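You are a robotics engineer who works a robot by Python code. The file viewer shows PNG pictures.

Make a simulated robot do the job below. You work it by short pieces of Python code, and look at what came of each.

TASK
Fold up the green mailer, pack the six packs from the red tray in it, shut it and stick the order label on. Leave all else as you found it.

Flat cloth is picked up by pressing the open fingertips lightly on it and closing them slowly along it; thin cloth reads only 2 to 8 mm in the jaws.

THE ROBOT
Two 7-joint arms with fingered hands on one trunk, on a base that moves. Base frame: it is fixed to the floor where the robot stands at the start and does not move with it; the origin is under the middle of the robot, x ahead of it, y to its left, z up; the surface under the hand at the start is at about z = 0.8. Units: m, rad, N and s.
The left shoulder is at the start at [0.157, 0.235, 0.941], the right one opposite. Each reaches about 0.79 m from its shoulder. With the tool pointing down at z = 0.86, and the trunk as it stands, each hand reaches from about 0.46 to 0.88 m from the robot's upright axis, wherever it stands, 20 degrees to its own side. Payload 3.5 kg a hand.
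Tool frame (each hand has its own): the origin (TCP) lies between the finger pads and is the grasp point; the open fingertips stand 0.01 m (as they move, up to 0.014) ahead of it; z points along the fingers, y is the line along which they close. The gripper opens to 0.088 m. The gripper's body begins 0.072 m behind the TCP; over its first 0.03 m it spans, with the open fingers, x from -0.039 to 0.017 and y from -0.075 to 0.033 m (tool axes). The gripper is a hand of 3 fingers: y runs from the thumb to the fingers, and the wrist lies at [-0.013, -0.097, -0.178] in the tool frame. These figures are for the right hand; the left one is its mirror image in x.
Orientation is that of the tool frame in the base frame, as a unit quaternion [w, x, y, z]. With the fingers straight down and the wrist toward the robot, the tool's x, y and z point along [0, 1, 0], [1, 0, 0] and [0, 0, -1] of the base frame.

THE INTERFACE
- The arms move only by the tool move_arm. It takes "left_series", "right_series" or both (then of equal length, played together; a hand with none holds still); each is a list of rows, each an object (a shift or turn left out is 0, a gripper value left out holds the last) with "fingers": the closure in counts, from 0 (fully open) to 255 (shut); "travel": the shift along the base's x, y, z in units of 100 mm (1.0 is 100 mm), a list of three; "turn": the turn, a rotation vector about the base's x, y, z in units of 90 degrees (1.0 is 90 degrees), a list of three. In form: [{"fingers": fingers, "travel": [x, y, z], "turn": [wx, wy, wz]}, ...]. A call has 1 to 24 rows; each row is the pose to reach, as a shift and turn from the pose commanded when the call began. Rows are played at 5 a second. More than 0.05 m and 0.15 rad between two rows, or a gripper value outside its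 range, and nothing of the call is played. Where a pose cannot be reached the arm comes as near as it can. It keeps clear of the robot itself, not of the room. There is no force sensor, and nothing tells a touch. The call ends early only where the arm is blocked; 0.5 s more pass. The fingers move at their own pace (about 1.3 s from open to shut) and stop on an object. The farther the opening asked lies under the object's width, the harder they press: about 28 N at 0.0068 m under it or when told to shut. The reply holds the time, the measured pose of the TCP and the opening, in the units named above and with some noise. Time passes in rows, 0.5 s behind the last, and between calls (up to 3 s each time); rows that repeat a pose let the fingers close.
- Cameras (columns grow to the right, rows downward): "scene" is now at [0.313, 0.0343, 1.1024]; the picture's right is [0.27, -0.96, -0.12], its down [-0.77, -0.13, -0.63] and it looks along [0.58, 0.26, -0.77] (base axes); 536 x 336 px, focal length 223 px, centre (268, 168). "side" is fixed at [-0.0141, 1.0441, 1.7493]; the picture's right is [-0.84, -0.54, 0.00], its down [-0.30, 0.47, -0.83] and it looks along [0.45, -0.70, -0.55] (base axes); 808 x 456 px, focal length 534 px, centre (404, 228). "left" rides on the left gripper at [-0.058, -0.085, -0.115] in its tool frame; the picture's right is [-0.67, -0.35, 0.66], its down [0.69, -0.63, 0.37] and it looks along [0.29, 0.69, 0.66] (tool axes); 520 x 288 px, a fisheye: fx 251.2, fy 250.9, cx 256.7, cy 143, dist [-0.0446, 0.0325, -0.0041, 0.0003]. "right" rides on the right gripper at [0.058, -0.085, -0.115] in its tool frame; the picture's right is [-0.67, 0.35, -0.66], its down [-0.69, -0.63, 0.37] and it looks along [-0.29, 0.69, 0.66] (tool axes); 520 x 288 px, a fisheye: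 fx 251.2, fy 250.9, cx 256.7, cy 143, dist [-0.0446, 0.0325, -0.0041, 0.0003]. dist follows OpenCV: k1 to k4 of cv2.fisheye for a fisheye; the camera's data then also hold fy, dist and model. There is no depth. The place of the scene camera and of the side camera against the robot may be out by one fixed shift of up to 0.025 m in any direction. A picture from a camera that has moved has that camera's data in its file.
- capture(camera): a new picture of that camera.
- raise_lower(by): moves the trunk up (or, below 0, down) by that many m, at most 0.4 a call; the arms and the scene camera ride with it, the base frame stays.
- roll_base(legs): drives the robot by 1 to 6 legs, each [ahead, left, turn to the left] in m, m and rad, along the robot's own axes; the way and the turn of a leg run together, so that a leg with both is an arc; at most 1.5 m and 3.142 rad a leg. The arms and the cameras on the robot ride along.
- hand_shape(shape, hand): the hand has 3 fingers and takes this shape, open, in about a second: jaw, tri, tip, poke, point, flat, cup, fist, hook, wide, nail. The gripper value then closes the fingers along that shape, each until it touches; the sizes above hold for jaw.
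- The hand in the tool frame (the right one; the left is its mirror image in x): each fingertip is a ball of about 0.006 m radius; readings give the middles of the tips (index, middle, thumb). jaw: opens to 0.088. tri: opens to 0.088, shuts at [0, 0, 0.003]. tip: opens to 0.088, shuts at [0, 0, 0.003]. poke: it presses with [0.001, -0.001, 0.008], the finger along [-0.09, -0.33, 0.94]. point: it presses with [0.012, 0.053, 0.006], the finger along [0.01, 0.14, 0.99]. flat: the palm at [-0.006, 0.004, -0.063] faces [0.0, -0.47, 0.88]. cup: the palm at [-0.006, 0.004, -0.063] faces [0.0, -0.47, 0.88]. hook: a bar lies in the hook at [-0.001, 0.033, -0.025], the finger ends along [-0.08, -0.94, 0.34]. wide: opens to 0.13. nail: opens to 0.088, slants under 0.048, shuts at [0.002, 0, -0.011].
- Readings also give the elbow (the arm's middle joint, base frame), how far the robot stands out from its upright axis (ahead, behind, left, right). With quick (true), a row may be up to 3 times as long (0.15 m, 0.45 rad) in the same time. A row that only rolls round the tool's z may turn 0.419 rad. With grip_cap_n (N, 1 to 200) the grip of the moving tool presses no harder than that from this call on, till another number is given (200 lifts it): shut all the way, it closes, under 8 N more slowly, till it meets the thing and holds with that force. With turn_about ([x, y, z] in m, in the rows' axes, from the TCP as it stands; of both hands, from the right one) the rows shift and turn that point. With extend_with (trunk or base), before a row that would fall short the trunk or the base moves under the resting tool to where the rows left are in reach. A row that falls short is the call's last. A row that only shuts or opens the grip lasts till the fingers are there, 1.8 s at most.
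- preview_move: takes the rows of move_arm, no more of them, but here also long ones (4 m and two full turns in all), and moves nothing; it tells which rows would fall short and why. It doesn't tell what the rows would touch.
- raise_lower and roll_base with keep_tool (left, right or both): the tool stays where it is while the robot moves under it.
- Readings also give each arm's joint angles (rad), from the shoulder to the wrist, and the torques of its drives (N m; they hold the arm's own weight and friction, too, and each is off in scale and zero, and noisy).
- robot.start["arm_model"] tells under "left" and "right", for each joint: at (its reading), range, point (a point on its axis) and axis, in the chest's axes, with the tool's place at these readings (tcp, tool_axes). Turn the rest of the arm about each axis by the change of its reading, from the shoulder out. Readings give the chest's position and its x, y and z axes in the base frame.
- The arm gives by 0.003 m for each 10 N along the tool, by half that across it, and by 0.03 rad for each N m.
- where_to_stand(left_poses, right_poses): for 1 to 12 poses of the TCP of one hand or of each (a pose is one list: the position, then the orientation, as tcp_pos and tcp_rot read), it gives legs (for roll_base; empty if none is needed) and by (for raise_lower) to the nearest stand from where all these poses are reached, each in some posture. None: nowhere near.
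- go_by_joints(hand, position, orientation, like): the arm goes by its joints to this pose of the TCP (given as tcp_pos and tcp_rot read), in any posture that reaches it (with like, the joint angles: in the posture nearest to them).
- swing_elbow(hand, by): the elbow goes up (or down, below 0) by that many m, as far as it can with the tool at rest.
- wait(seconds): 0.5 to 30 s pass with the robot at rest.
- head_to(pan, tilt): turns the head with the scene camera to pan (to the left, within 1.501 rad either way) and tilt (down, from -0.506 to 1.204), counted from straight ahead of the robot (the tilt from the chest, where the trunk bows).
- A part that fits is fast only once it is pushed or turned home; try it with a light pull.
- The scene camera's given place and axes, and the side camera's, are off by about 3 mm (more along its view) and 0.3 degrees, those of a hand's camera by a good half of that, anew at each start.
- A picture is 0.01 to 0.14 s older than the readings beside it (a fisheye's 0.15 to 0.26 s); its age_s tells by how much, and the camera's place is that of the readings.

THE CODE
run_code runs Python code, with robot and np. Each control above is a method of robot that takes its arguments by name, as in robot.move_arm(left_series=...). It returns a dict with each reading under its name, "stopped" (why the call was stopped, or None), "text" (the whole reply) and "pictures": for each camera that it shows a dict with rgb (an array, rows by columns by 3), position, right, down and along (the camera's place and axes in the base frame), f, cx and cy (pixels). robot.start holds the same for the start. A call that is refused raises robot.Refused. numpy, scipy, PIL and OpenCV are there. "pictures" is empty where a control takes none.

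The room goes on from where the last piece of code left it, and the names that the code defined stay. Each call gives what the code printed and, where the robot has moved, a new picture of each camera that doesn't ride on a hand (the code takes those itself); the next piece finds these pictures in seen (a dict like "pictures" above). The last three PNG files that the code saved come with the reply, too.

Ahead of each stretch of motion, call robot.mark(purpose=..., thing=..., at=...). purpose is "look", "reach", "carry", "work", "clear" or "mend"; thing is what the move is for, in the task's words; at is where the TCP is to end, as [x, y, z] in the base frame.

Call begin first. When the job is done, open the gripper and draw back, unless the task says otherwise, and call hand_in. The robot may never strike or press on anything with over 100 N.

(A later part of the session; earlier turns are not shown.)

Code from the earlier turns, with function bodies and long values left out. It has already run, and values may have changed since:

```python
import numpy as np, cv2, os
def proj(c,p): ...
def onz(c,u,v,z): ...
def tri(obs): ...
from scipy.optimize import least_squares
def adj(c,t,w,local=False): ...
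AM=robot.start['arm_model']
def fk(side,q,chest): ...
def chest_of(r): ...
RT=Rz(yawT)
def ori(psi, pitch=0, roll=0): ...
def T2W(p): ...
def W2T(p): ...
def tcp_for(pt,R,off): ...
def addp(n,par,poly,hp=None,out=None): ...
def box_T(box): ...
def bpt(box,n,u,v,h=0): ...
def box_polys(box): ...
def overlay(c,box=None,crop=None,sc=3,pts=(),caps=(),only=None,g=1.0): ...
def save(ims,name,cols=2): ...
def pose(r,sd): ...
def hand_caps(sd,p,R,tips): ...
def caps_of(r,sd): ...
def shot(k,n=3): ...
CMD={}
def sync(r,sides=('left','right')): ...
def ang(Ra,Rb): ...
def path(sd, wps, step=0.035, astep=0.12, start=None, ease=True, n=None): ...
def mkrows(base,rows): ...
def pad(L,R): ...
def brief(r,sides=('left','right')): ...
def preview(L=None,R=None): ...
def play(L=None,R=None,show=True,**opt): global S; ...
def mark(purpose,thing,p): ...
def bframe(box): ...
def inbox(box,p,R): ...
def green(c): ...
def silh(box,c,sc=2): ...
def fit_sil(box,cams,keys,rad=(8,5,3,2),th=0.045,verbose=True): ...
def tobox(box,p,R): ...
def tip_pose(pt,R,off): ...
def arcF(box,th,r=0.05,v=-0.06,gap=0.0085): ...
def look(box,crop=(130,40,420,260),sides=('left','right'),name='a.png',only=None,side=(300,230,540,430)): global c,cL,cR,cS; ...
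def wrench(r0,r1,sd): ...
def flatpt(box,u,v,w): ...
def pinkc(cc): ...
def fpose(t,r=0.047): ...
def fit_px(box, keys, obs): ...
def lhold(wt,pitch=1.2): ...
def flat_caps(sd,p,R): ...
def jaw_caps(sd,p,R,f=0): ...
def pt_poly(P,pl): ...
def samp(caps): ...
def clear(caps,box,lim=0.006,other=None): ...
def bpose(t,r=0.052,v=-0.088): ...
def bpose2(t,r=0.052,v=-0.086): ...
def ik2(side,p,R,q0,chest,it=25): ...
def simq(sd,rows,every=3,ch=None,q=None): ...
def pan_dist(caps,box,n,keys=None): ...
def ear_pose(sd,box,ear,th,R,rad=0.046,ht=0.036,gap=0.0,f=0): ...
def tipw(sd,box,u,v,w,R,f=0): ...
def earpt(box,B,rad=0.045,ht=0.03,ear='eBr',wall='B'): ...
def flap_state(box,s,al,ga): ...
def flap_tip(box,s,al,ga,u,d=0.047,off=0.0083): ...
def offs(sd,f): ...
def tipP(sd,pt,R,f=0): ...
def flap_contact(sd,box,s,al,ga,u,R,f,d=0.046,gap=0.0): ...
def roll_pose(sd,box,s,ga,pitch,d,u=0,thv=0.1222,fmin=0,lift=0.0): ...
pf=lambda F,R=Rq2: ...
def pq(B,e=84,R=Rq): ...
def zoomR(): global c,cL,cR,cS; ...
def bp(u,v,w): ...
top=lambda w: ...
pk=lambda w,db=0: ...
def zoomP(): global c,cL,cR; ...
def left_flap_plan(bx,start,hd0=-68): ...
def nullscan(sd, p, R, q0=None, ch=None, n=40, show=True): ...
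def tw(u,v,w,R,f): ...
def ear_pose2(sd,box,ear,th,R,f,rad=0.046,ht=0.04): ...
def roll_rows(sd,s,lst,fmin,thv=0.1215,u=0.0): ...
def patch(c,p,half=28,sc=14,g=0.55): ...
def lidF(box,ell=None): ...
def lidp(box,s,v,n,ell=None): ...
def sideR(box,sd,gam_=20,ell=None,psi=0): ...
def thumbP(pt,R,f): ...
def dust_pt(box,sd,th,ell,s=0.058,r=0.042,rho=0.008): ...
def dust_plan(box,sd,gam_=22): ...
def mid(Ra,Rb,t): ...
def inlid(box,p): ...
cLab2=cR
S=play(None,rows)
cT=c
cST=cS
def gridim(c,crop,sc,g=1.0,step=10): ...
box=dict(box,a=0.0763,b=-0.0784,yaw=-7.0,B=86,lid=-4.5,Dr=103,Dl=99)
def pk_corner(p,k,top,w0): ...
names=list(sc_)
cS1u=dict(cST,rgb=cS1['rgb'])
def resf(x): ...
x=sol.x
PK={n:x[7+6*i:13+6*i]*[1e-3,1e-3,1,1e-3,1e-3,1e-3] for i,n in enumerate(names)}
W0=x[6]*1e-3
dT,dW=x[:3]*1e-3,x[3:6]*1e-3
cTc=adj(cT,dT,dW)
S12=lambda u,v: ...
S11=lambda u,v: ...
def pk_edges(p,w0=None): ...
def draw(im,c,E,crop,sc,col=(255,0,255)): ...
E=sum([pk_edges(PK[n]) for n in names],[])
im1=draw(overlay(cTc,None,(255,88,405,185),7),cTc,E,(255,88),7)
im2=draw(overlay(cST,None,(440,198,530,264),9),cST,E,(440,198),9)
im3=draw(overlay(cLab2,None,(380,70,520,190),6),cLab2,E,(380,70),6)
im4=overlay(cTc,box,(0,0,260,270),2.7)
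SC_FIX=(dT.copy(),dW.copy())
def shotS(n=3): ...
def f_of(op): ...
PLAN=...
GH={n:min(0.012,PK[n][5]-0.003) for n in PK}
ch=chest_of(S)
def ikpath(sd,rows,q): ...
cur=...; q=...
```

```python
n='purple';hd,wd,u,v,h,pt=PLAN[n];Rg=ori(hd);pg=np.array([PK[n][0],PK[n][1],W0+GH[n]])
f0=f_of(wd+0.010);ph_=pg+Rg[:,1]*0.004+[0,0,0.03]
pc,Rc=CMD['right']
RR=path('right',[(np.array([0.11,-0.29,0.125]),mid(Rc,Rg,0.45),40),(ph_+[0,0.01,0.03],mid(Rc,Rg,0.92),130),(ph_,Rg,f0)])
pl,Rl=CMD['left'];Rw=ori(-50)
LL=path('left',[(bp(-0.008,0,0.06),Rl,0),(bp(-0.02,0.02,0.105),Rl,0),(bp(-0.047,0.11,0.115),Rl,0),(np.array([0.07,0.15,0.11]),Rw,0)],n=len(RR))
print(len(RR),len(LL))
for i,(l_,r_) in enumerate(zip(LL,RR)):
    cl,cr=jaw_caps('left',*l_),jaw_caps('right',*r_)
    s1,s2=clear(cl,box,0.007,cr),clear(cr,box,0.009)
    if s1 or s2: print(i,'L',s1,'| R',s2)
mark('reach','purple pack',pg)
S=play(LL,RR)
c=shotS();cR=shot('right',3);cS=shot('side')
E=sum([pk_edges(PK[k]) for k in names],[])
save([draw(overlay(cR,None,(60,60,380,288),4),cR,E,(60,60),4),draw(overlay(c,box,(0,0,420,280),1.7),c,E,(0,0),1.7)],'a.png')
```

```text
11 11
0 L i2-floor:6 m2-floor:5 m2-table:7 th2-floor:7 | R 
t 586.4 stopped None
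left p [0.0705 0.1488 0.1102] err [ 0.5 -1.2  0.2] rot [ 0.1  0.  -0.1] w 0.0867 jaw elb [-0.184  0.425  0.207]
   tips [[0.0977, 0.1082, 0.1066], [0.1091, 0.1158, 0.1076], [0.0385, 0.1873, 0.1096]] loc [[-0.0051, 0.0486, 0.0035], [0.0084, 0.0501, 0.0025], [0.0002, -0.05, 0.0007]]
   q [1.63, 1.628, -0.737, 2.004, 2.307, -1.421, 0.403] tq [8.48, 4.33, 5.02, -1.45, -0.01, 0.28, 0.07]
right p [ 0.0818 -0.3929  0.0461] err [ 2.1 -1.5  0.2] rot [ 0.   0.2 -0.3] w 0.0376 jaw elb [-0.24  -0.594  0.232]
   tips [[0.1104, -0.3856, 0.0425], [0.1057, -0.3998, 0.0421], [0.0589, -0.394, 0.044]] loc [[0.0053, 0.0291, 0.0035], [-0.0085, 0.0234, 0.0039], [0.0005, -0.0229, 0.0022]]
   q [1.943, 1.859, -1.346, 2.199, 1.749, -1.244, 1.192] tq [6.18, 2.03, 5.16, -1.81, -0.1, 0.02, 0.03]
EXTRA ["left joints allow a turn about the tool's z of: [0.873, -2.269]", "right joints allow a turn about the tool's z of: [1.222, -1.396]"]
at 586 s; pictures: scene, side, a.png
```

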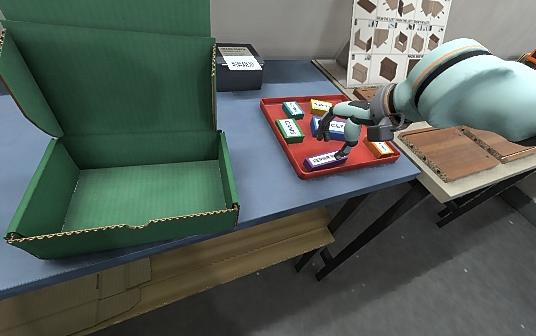

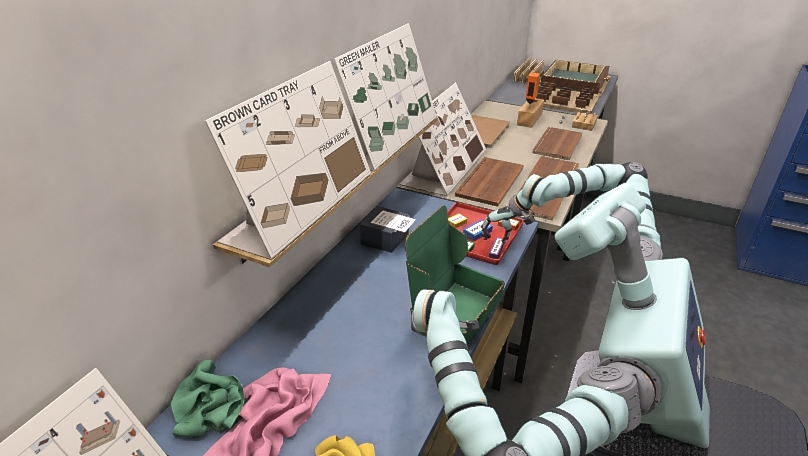

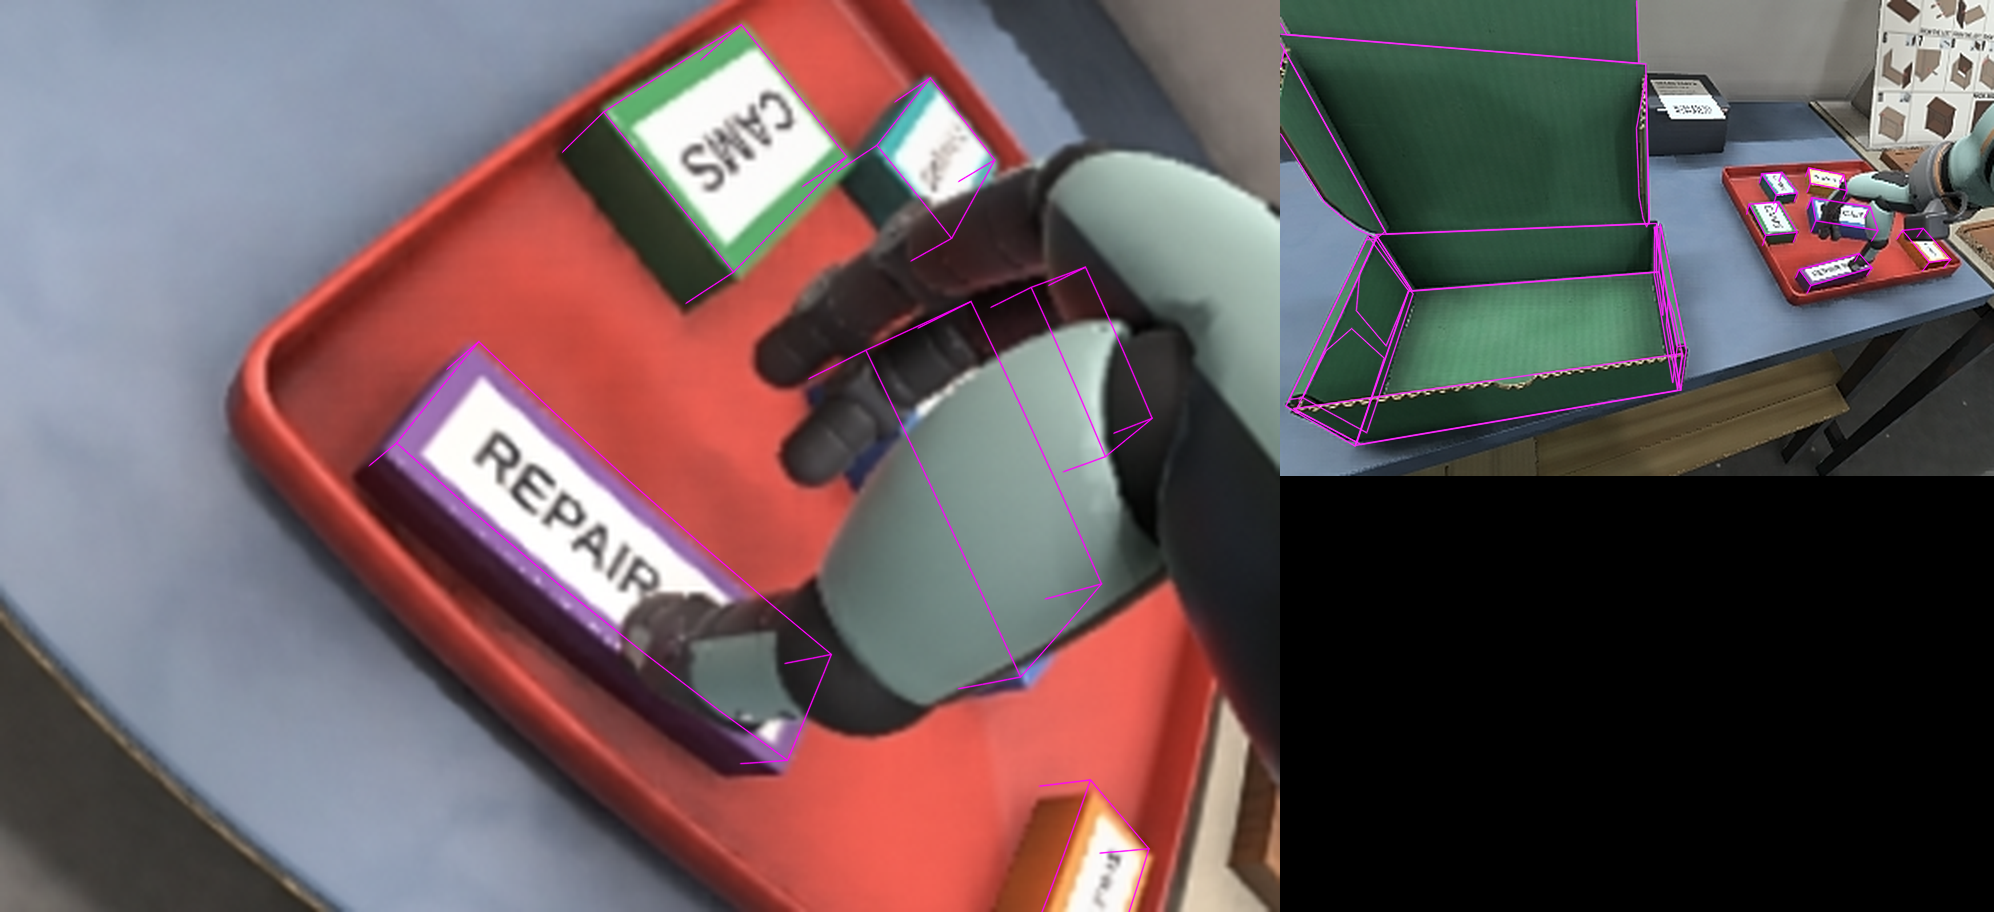

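```python
cR=shot('right',4);cP=cR
save([gridim(cR,(105,125,360,288),7,g=0.7)],'a.png')
r=robot.capture(camera='right');print([k for k in r.keys()][:30])
```

```text
['stopped', 'text', 'taken', 'pictures']
at 586 s; pictures: a.png
```

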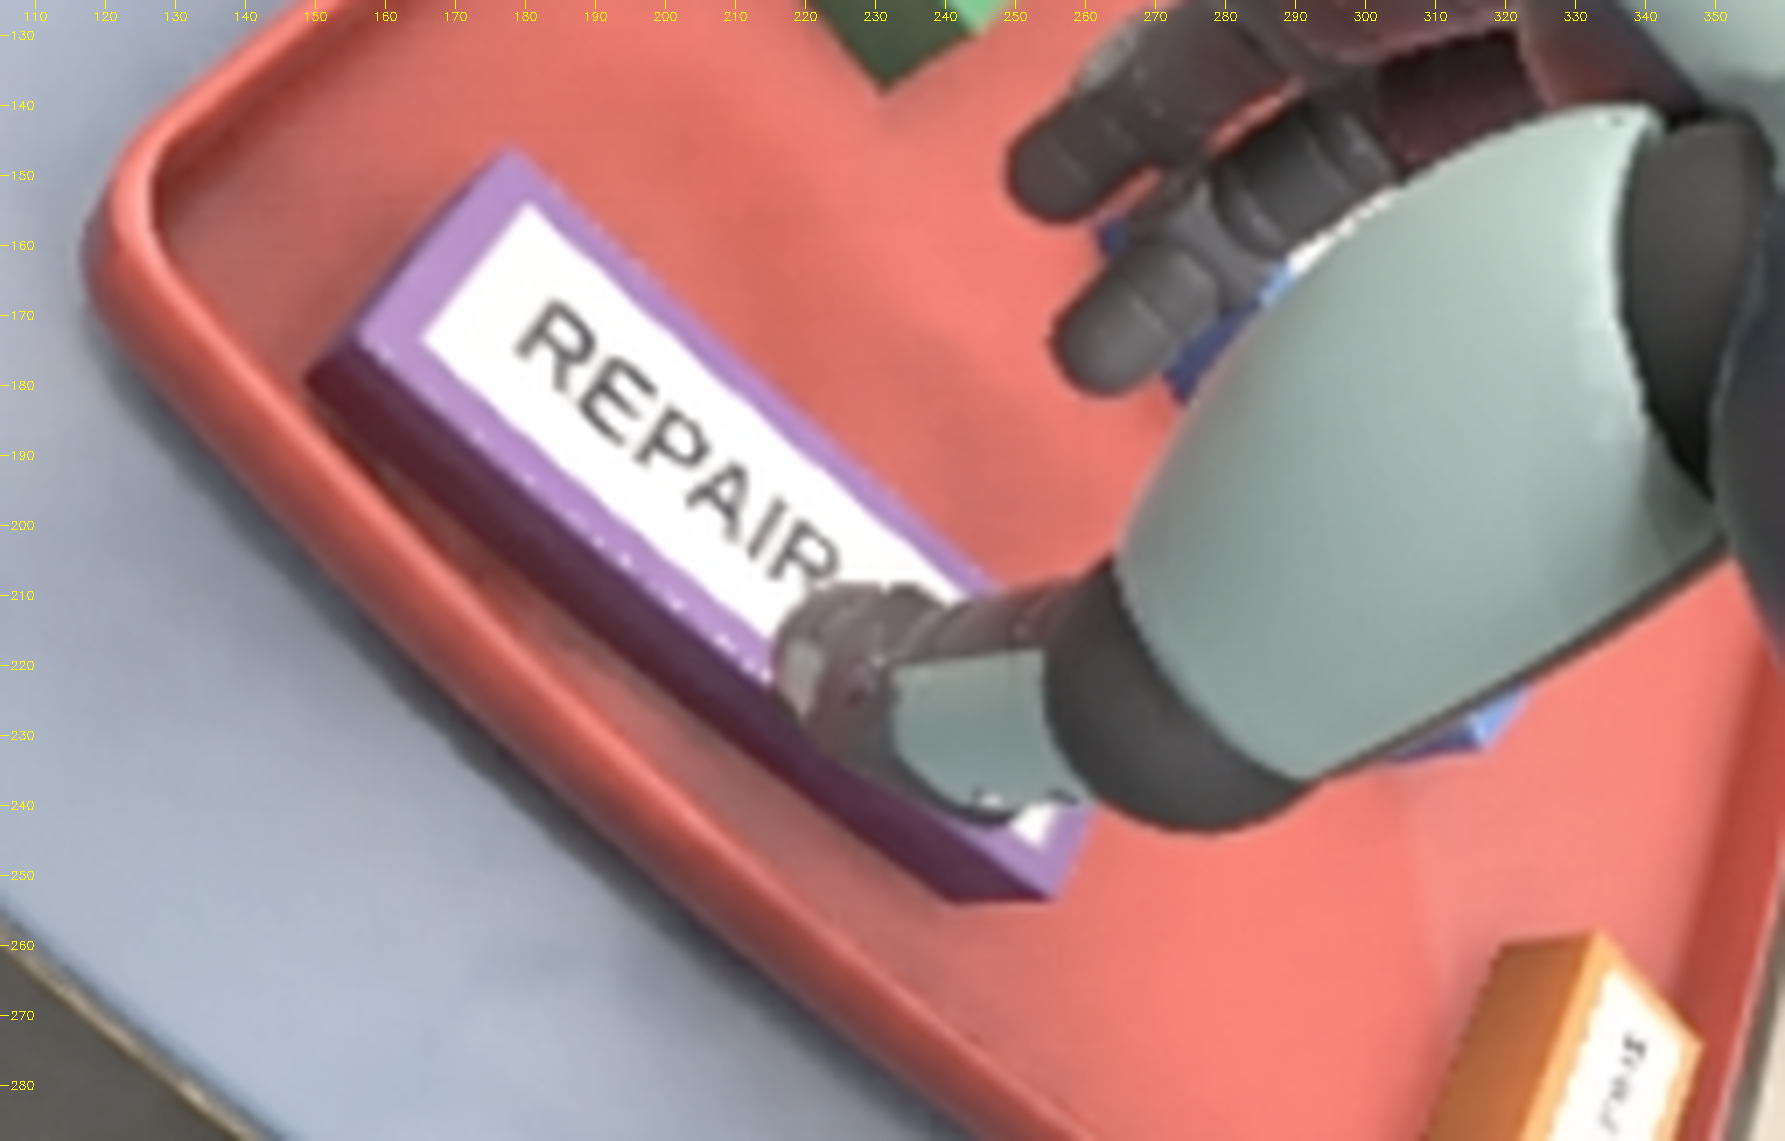

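```python
S7=lambda u,v:(105+u/7,125+v/7)
rp={'purple':[('FL',1,512,145),('NL',1,355,337),('NL',0,303,378),('NR',1,1057,900),('NR',0,955,905)],'green':[('NR',0,885,95)],'orange':[('FL',1,1600,932),('FL',0,1500,943),('FR',1,1703,1045)],'blue':[('NR',1,1485,748)]}
def resg(x):
    r=list(resf(x));w0=x[6]*1e-3
    for i,n in enumerate(names):
        p=x[7+6*i:13+6*i]*[1e-3,1e-3,1,1e-3,1e-3,1e-3]
        for k,t,u,v in rp.get(n,[]): r+=list(proj(cP,T2W(pk_corner(p,k,t,w0)))-S7(u,v))
    return np.array(r)
sol=least_squares(resg,x,loss='soft_l1',f_scale=0.6);x=sol.x
print(np.round(x[:7],1),np.round(np.median(np.abs(sol.fun)),2),np.round(sol.fun[-20:],1))
PK={n:x[7+6*i:13+6*i]*[1e-3,1e-3,1,1e-3,1e-3,1e-3] for i,n in enumerate(names)};W0=x[6]*1e-3
for n in names: print(n,np.round(PK[n],4))
SC_FIX=(x[:3]*1e-3,x[3:6]*1e-3);cTc=adj(cT,*SC_FIX)
for hh in (0.013,0.016,0.019):
    print(hh,'front inner',[np.round(W2T(onz(cP,*S7(*p),0.8+hh))[:2],4).tolist() for p in ((330,440),(560,680),(850,935))],'scene',[np.round(W2T(onz(cTc,*S12(*p),0.8+hh))[:2],4).tolist() for p in ((800,978),(1100,917))])
    print('    right outer',[np.round(W2T(onz(cP,*S7(*p),0.8+hh))[:2],4).tolist() for p in ((1783,850),(1720,1135))],'scene',[np.round(W2T(onz(cTc,*S12(*p),0.8+hh))[:2],4).tolist() for p in ((1400,440),(1650,700))])
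print('floor junction right',[np.round(W2T(onz(cP,*S7(*p),0.8+W0))[:2],4).tolist() for p in ((1720,780),(1680,990))])
```

```text
[ 2.3  2.3  2.6  4.2  5.8 -2.2  3. ] 0.31 [ 0.1 -0.4 -0.5 -0.2  0.1 -0.1  0.3 -0.4 -0.   0.3 -0.3 -0.1  0.4 -0.1 -0.2 -0.4  0.3 -0.4 -0.5 -0. ]
green [ 0.171  -0.3541 -3.4701  0.0599  0.0436  0.0174]
teal [ 0.2411 -0.3994 -0.6154  0.0495  0.0329  0.0157]
yellow [  0.2405  -0.4821 -26.1858   0.0417   0.0556   0.0157]
blue [  0.1594  -0.4581 -22.8023   0.0488   0.0859   0.0191]
purple [ 0.0734 -0.3914  4.0311  0.026   0.0906  0.0165]
orange [ 0.083  -0.5428 -3.8925  0.0589  0.0352  0.0174]
0.013 front inner [[0.0508, -0.3521], [0.0494, -0.3825], [0.0485, -0.422]] scene [[0.0536, -0.3704], [0.0525, -0.4307]]
    right outer [[0.1652, -0.5874], [0.1064, -0.5879]] scene [[0.1526, -0.5841], [0.0736, -0.5817]]
0.016 front inner [[0.0496, -0.3519], [0.0482, -0.3817], [0.0474, -0.4204]] scene [[0.0516, -0.3679], [0.0505, -0.4277]]
    right outer [[0.1616, -0.5824], [0.1041, -0.5829]] scene [[0.1496, -0.5794], [0.0714, -0.5771]]
0.019 front inner [[0.0484, -0.3516], [0.047, -0.3808], [0.0462, -0.4187]] scene [[0.0497, -0.3654], [0.0486, -0.4246]]
    right outer [[0.1581, -0.5774], [0.1017, -0.5778]] scene [[0.1466, -0.5748], [0.0693, -0.5725]]
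floor junction right [[0.1758, -0.5757], [0.1319, -0.5789]]
at 586 s; pictures: none, as the robot has not moved
```

```python
Rg=ori(2);f0=50;th=np.array([0.0552,-0.398,0.0135])
pg=thumbP(th,Rg,f0);pg[2]=0.0155;print(pg)
mark('reach','purple pack',pg)
rows=path('right',[(pg+[0,0,0.02],Rg,f0,0.012),(pg+[0,0,0.012],Rg,f0,0.006)],ease=False)
S0=play(None,rows,grip_cap_n=12)
```

```text
[ 0.0967 -0.3965  0.0155]
t 587.7 stopped None
right p [ 0.0983 -0.3978  0.026 ] err [ 1.6 -1.3 -1.5] rot [-0.1  0.1  0.2] w 0.0706 jaw elb [-0.228 -0.591  0.227]
   tips [[0.1393, -0.3909, 0.0217], [0.1392, -0.4052, 0.0226], [0.0556, -0.3995, 0.0238]] loc [[0.0054, 0.0412, 0.0042], [-0.0089, 0.0406, 0.0033], [0.0, -0.0428, 0.0023]]
   q [1.895, 1.81, -1.365, 2.152, 1.669, -1.208, 1.223] tq [6.59, 2.59, 5.0, -1.72, -0.25, 0.07, 0.07]
EXTRA ["right joints allow a turn about the tool's z of: [1.222, -1.571]"]
at 588 s; pictures: scene, side
```

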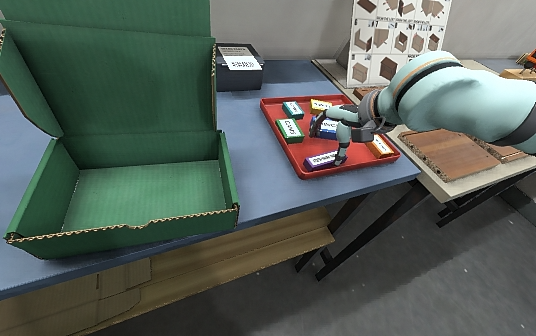

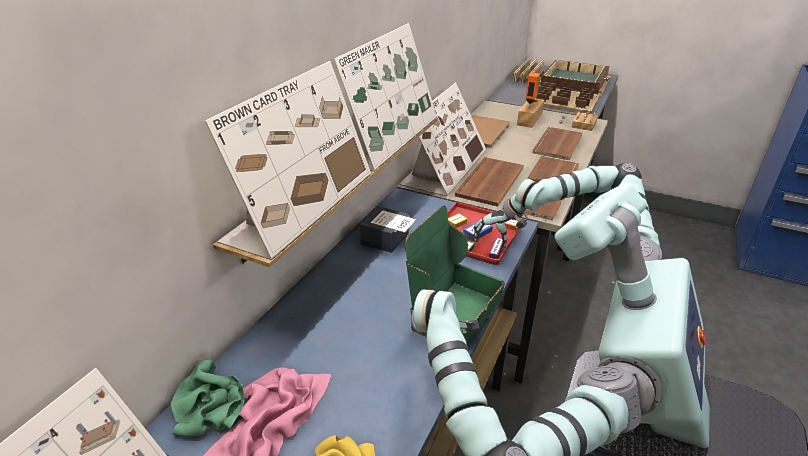

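```python
pg[2]=0.0163;pg[0]-=0.0005
S1=play(None,[(pg+[0,0,0.005],Rg,f0),(pg,Rg,f0),(pg,Rg,f0)],show=False)
brief(S1,['right']);print(wrench(S0,S1,'right'))
S2=play(None,[(pg,Rg,255)])
mark('carry','purple pack',bp(0.033,0.03,0.016))
S=play(None,path('right',[(pg+[-0.002,0.002,0.04],Rg,255,0.02)]))
cR=shot('right',2);c=shotS(2)
save([overlay(cR,None,(60,40,400,288),3),overlay(c,None,(255,78,415,195),5)],'a.png')
```

```text
t 588.8 stopped None
right p [ 0.0967 -0.3982  0.0158] err [ 0.4 -1.7 -0.5] rot [-0.1  0.1  0.2] w 0.0706 jaw elb [-0.227 -0.592  0.224]
   tips [[0.1376, -0.3913, 0.0115], [0.1376, -0.4056, 0.0124], [0.0551, -0.3996, 0.0143]] loc [[0.0054, 0.0412, 0.0042], [-0.0089, 0.0406, 0.0033], [0.0002, -0.0416, 0.0016]]
   q [1.869, 1.812, -1.374, 2.164, 1.625, -1.175, 1.234] tq [6.51, 2.56, 5.02, -1.78, -0.13, 0.08, 0.01]
EXTRA ["right joints allow a turn about the tool's z of: [1.222, -1.745]"]
[-0.1 -0.   0.1]
t 591.1 stopped None
right p [ 0.0968 -0.3982  0.0159] err [ 0.5 -1.6 -0.4] rot [-0.1  0.1  0.2] w 0.0206 jaw elb [-0.227 -0.592  0.224]
   tips [[0.1102, -0.3928, 0.0117], [0.1123, -0.4064, 0.0125], [0.0745, -0.3995, 0.013]] loc [[0.0049, 0.0136, 0.0042], [-0.0088, 0.0152, 0.0034], [-0.0005, -0.0223, 0.0029]]
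   q [1.869, 1.812, -1.374, 2.162, 1.627, -1.176, 1.234] tq [6.79, 2.87, 4.93, -1.36, -0.15, 0.02, 0.0]
EXTRA ["right joints allow a turn about the tool's z of: [1.222, -1.745]"]
t 592.2 stopped None
right p [ 0.0955 -0.3947  0.0547] err [ 1.2 -0.1 -1.6] rot [0.  0.2 0.2] w 0.0195 jaw elb [-0.23  -0.591  0.229]
   tips [[0.1093, -0.3903, 0.0518], [0.1096, -0.4044, 0.0511], [0.0751, -0.3941, 0.0523]] loc [[0.0039, 0.014, 0.0029], [-0.0102, 0.0138, 0.0036], [0.0014, -0.0203, 0.0025]]
   q [1.939, 1.815, -1.312, 2.138, 1.77, -1.295, 1.215] tq [7.49, 2.38, 5.42, -1.67, -0.07, -0.02, 0.01]
EXTRA ["right joints allow a turn about the tool's z of: [1.222, -1.396]"]
at 592 s; pictures: scene, side, a.png
```

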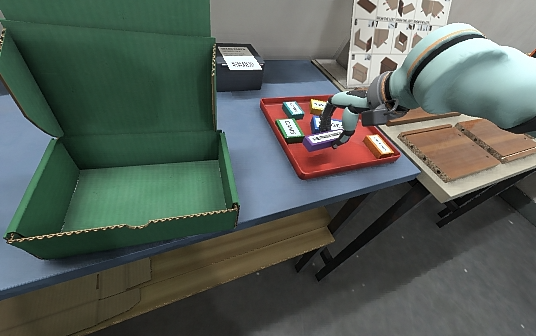

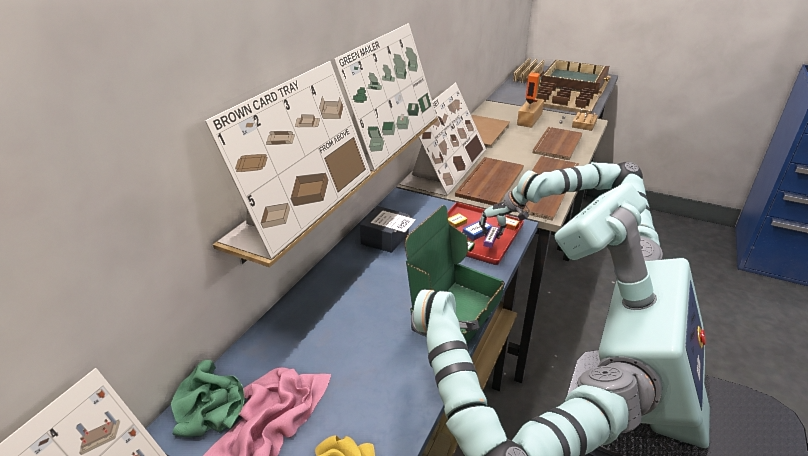

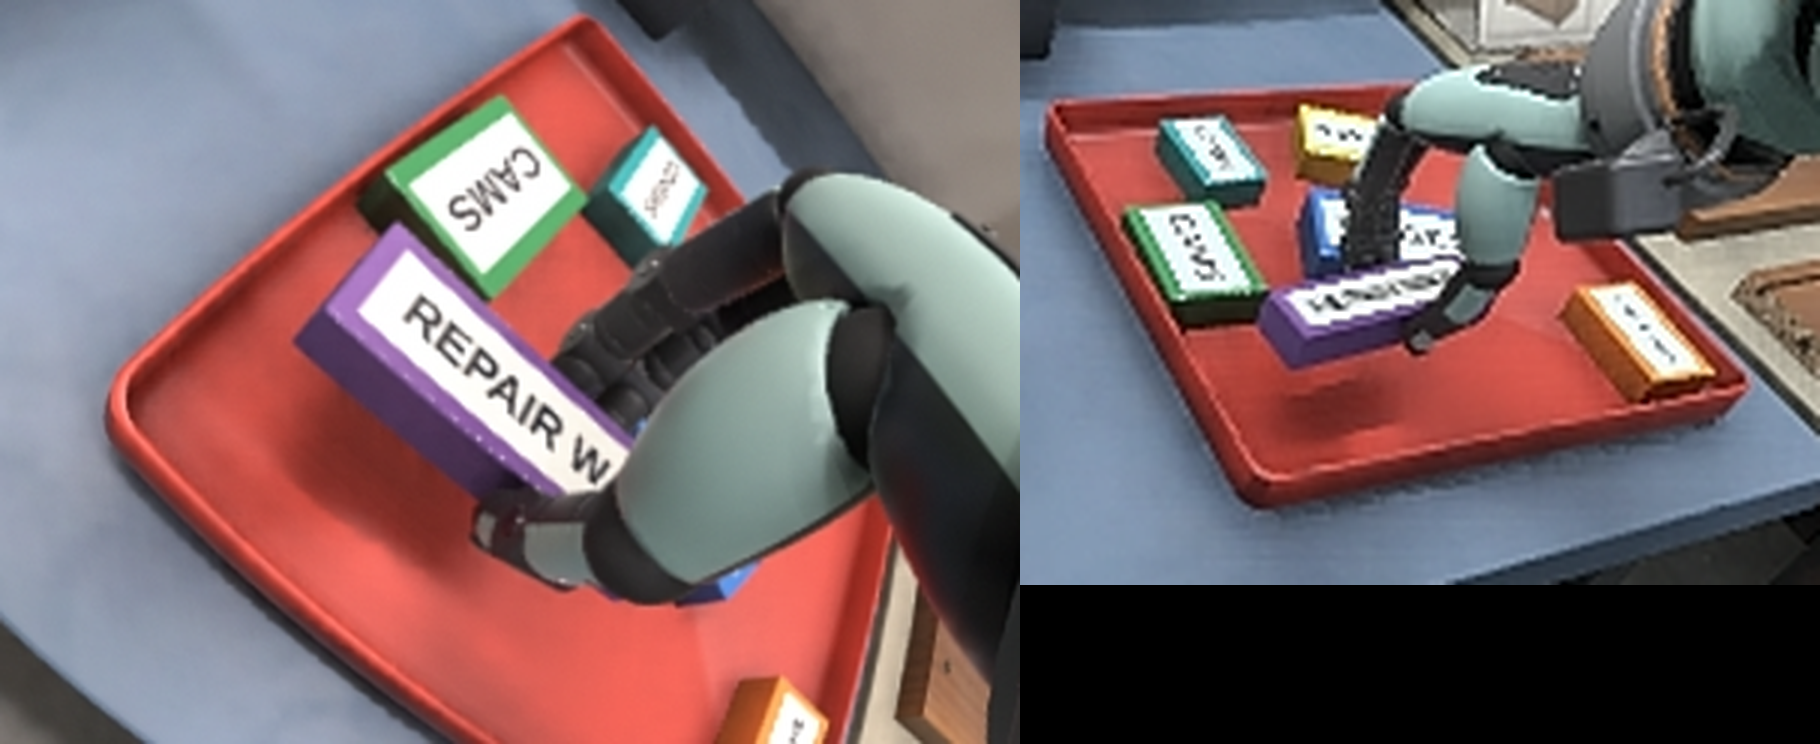

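```python
def pack_caps(p,R,off,dx,dy,dz):
    o={};P=lambda sx,sy,sz:p+R@(np.array(off)+[sx*dx/2,sy*dy/2,sz*dz/2])
    K=[(1,1),(1,-1),(-1,-1),(-1,1)]
    for i in range(4):
        for sz in (1,-1): o['pk%d%d'%(i,sz)]=(P(*K[i],sz),P(*K[(i+1)%4],sz),0.0005,0.0005)
    return o
def check(rows,sd='right',pack=None,lim=0.008,fe=None,skip=('floor','table')):
    for i,(p,R,f) in enumerate(rows):
        cp=jaw_caps(sd,p,R,f if fe is None else fe)
        if pack: cp.update(pack_caps(p,R,*pack))
        s_=[t for t in clear(cp,box,lim).split() if not any(k in t for k in skip)]
        if s_: print(i,np.round(p,3),' '.join(s_))
def carry_rows(pp,Rp,via=(),ut=-0.04):
    u,v,w=tobox_(pp)
    wps=list(via)+[(bp(ut,-0.16,0.108),mid(CMD['right'][1],Rp,0.75),255),(bp(min(u,0.0)*0.5+ut*0.5,min(-0.06,v-0.04),0.108),mid(CMD['right'][1],Rp,0.95),255),
         (bp(u-0.008,v-0.004,max(0.075,w+0.04)),Rp,255),(pp+[0,0,0.012],Rp,255,0.025),(pp,Rp,255,0.008)]
    return path('right',wps,step=0.04)
def tobox_(p):
    o,Rb=bframe(box);x=Rb.T@(p-o);return x[0],x[1],p[2]
off=np.array([0.007,-0.003,0.005]);Rp=ori(box['yaw'],12)
pp=bp(0.032,0.03,0)-Rp@off;pp[2]=0.0205
rows=carry_rows(pp,Rp,via=[(np.array([0.06,-0.34,0.095]),ori(4,2),255)])
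print(len(rows));check(rows,pack=(off,0.091,0.026,0.0165),fe=185)
r=preview(None,rows)
```

```text
15
12 [ 0.113 -0.06   0.029] i1-B:8 i1-lid:8 i2-B:8 i2-lid:8 m1-B:5 m1-lid:5 m2-B:5 m2-lid:5
13 [ 0.113 -0.06   0.022] i1-B:7 i1-lid:8 i2-B:7 i2-lid:8 m1-B:4 m1-lid:5 m2-B:4 m2-lid:5
14 [ 0.113 -0.06   0.02 ] i1-B:7 i2-B:7 m1-B:4 m1-lid:5 m2-B:4 m2-lid:5
PREVIEW 15 every row is in reach
right fingertips at the last pose, as now bent (base frame): [[0.492, 0.127, 0.82], [0.492, 0.113, 0.82], [0.458, 0.124, 0.814]]
at 592 s; pictures: scene, side
```

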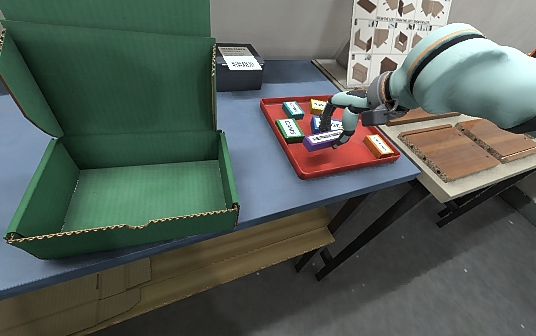

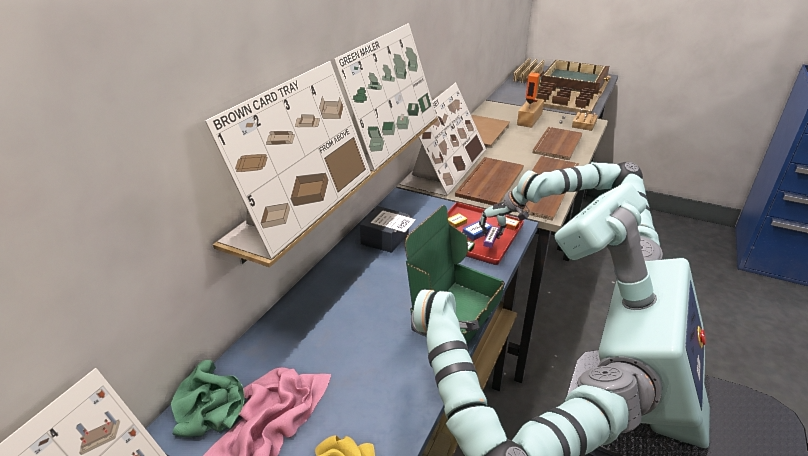

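```python
def carry_rows(pp,Rp,via=(),ut=-0.032,Rt=None):
    u,v,w=tobox_(pp);Rt=Rt if Rt is not None else ori(box['yaw']+4,-3)
    wps=list(via)+[(bp(ut,-0.16,0.102),Rt,255),(bp(ut+0.004,min(-0.06,v-0.03),0.102),mid(Rt,ori(box['yaw'],-2),0.7),255),
         (bp(min(u,0.012)-0.004,v-0.004,max(0.07,w+0.035)),mid(ori(box['yaw']),Rp,0.5),255),(pp+[0,0,0.012],Rp,255,0.025),(pp,Rp,255,0.008)]
    return path('right',wps,step=0.04)
def headgap(rows):
    hc=W2T(c['position']);return round(min(np.linalg.norm(jaw_caps('right',*r_)['wrist'][0]-hc)-0.052 for r_ in rows),3)
rows=carry_rows(pp,Rp,via=[(np.array([0.065,-0.34,0.092]),ori(2,-1),255)])
print(len(rows),headgap(rows));check(rows,pack=(off,0.091,0.026,0.0165),fe=185)
mark('carry','purple pack',pp)
S0=S;S=play(None,rows)
cR=shot('right',2);c=shotS(2);cS=shot('side',2);cL=shot('left',2)
save([overlay(cR,box,None,1.8),overlay(c,box,(0,0,300,280),3),overlay(cS,box,(380,190,600,390),4),overlay(cL,box,None,1.8)],'a.png')
```

```text
15 0.047
12 [ 0.113 -0.06   0.029] i1-B:8 i1-lid:8 i2-B:8 i2-lid:8 m1-B:5 m1-lid:5 m2-B:5 m2-lid:5
13 [ 0.113 -0.06   0.022] i1-B:7 i1-lid:8 i2-B:7 i2-lid:8 m1-B:4 m1-lid:5 m2-B:4 m2-lid:5
14 [ 0.113 -0.06   0.02 ] i1-B:7 i2-B:7 m1-B:4 m1-lid:5 m2-B:4 m2-lid:5
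t 595.7 stopped None
right p [ 0.1141 -0.0587  0.02  ] err [ 1.4  1.  -0.5] rot [0.1 0.4 0.3] w 0.0184 jaw elb [-0.03  -0.332  0.258]
   tips [[0.1288, -0.0565, 0.02], [0.1271, -0.0705, 0.0192], [0.096, -0.0569, 0.0133]] loc [[0.0039, 0.014, 0.0029], [-0.0102, 0.0138, 0.0036], [-0.0003, -0.0192, 0.0029]]
   q [2.321, 0.681, -1.632, 1.92, 1.602, -1.819, 2.51] tq [12.57, 4.57, 4.99, -1.57, -0.38, -0.4, 0.03]
EXTRA ["right joints allow a turn about the tool's z of: [1.047, -2.967]"]
at 596 s; pictures: scene, side, a.png
```

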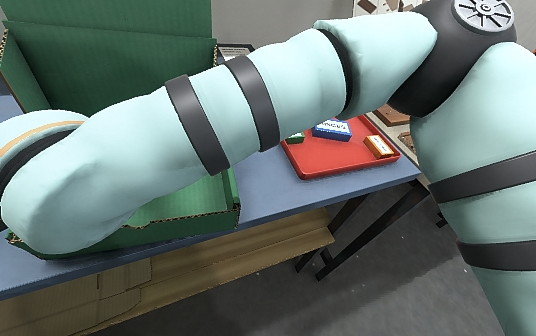

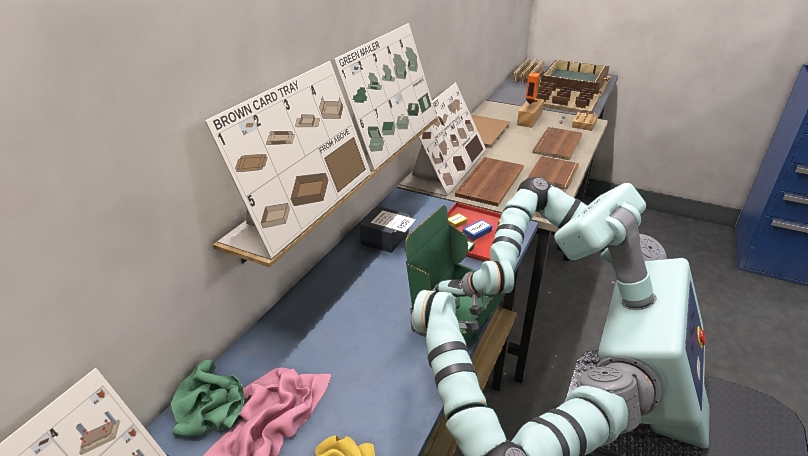

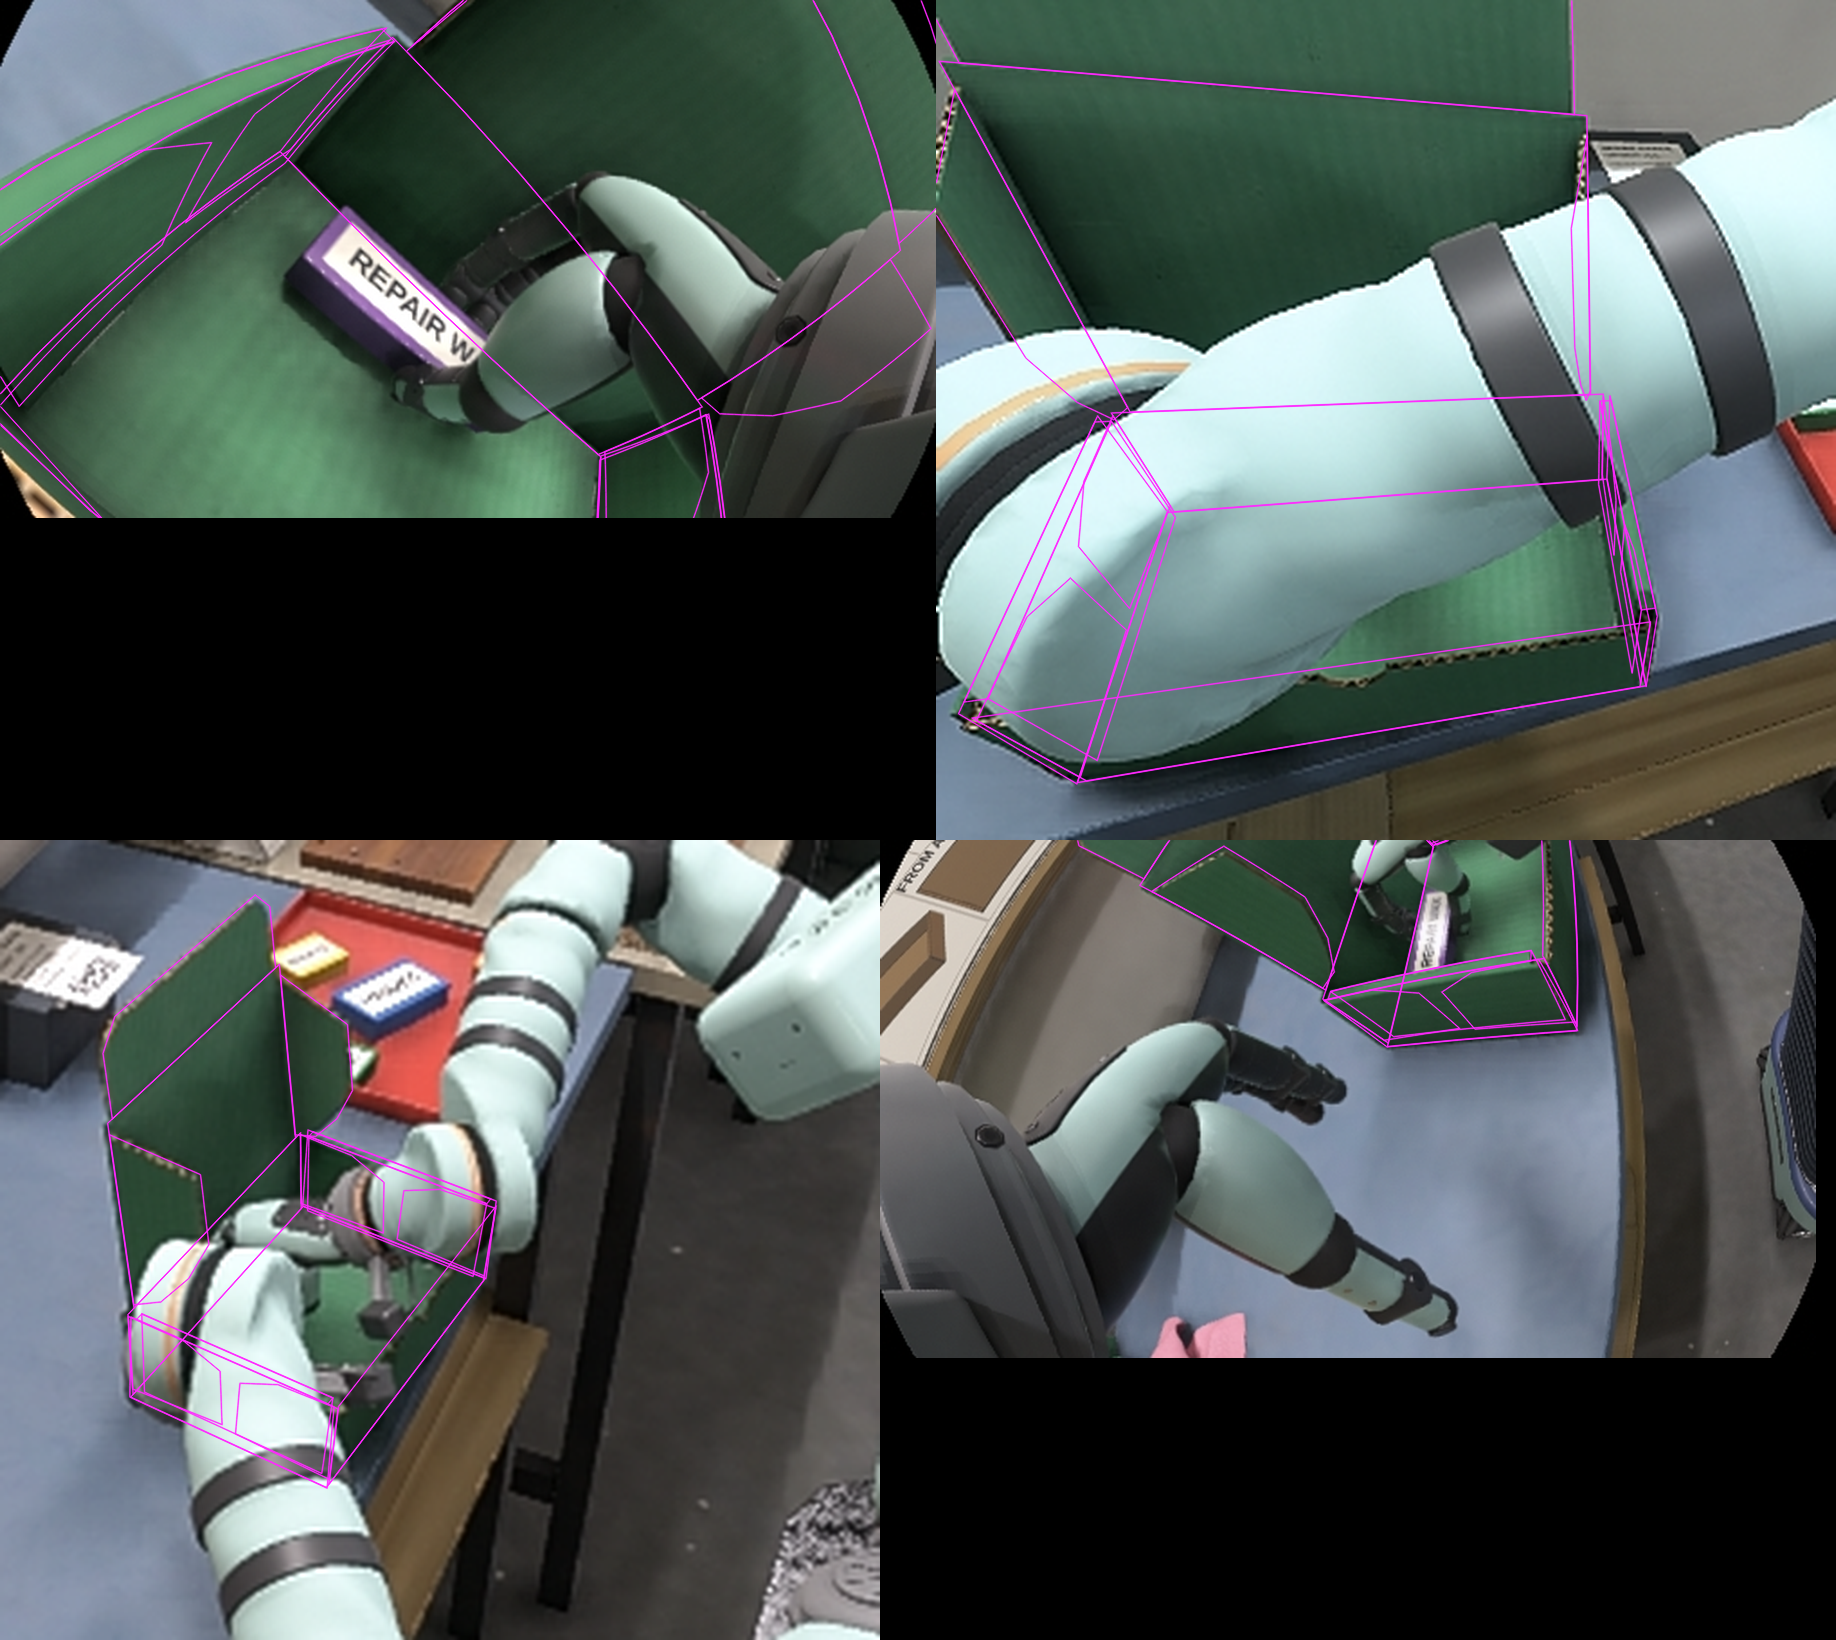

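```python
def out_rows(fo,ut=-0.032,fnext=None):
    pp,Rp=CMD['right'];u,v,w=tobox_(pp);Rt=ori(box['yaw']+4,-3);fn=fo if fnext is None else min(fo,max(fnext,100))
    return [(bp(u-0.002,v,w+0.022),Rp,fo,0.018),(bp(min(u,0.008)-0.006,v-0.008,max(0.07,w+0.04)),ori(box['yaw'],0),fo),(bp(ut-0.002,min(-0.06,v-0.03),0.097),Rt,fo),(bp(ut-0.004,-0.15,0.097),Rt,fo)]
def pick_pose(n,hd=None,dz=0.0):
    hd=PK[n][2] if hd is None else hd
    return np.array([PK[n][0],PK[n][1],W0+0.0128+dz]),ori(hd)
fo=152
mark('clear','purple pack',pp+[0,0,0.08])
S=play(None,[(pp,Rp,fo)],show=False)
pg,Rg=pick_pose('blue');f0=55
rows=path('right',out_rows(fo)+[(np.array([0.10,-0.38,0.09]),ori(-15),70),(pg+[-0.002,0.002,0.04],Rg,f0),(pg+[0,0,0.012],Rg,f0,0.025),(pg,Rg,f0,0.01)],step=0.042)
print(len(rows),headgap(rows));check(rows)
mark('reach','blue pack',pg)
S=play(None,rows)
cR=shot('right',2);c=shotS(2);cS=shot('side',2)
E=sum([pk_edges(PK[k]) for k in names[:4]+names[5:]],[])
save([draw(overlay(cR,None,None,1.8),cR,E,(0,0),1.8),overlay(c,box,(0,60,420,280),2.4)],'a.png')
```

```text
19 0.046
0 [ 0.113 -0.06   0.027] i1-B:5 i1-lid:5 i2-B:5 i2-lid:5 m1-B:2 m1-lid:2 m2-B:2 m2-lid:2
1 [ 0.111 -0.059  0.041] m1-lid:6 m2-B:6 m2-lid:6
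t 602.7 stopped None
right p [ 0.1595 -0.4599  0.0149] err [ 0.1 -1.8 -0.9] rot [0.1 0.2 0.1] w 0.0715 jaw elb [-0.189 -0.578  0.223]
   tips [[0.198, -0.4706, 0.0105], [0.1927, -0.4837, 0.0105], [0.1219, -0.444, 0.0128]] loc [[0.005, 0.0397, 0.0042], [-0.0092, 0.0398, 0.0042], [0.0001, -0.0408, 0.0023]]
   q [1.95, 1.667, -1.487, 1.871, 1.595, -1.363, 1.562] tq [9.04, 2.61, 5.45, -1.7, -0.21, -0.01, 0.03]
EXTRA ["right joints allow a turn about the tool's z of: [1.222, -2.094]"]
at 603 s; pictures: scene, side, a.png
```

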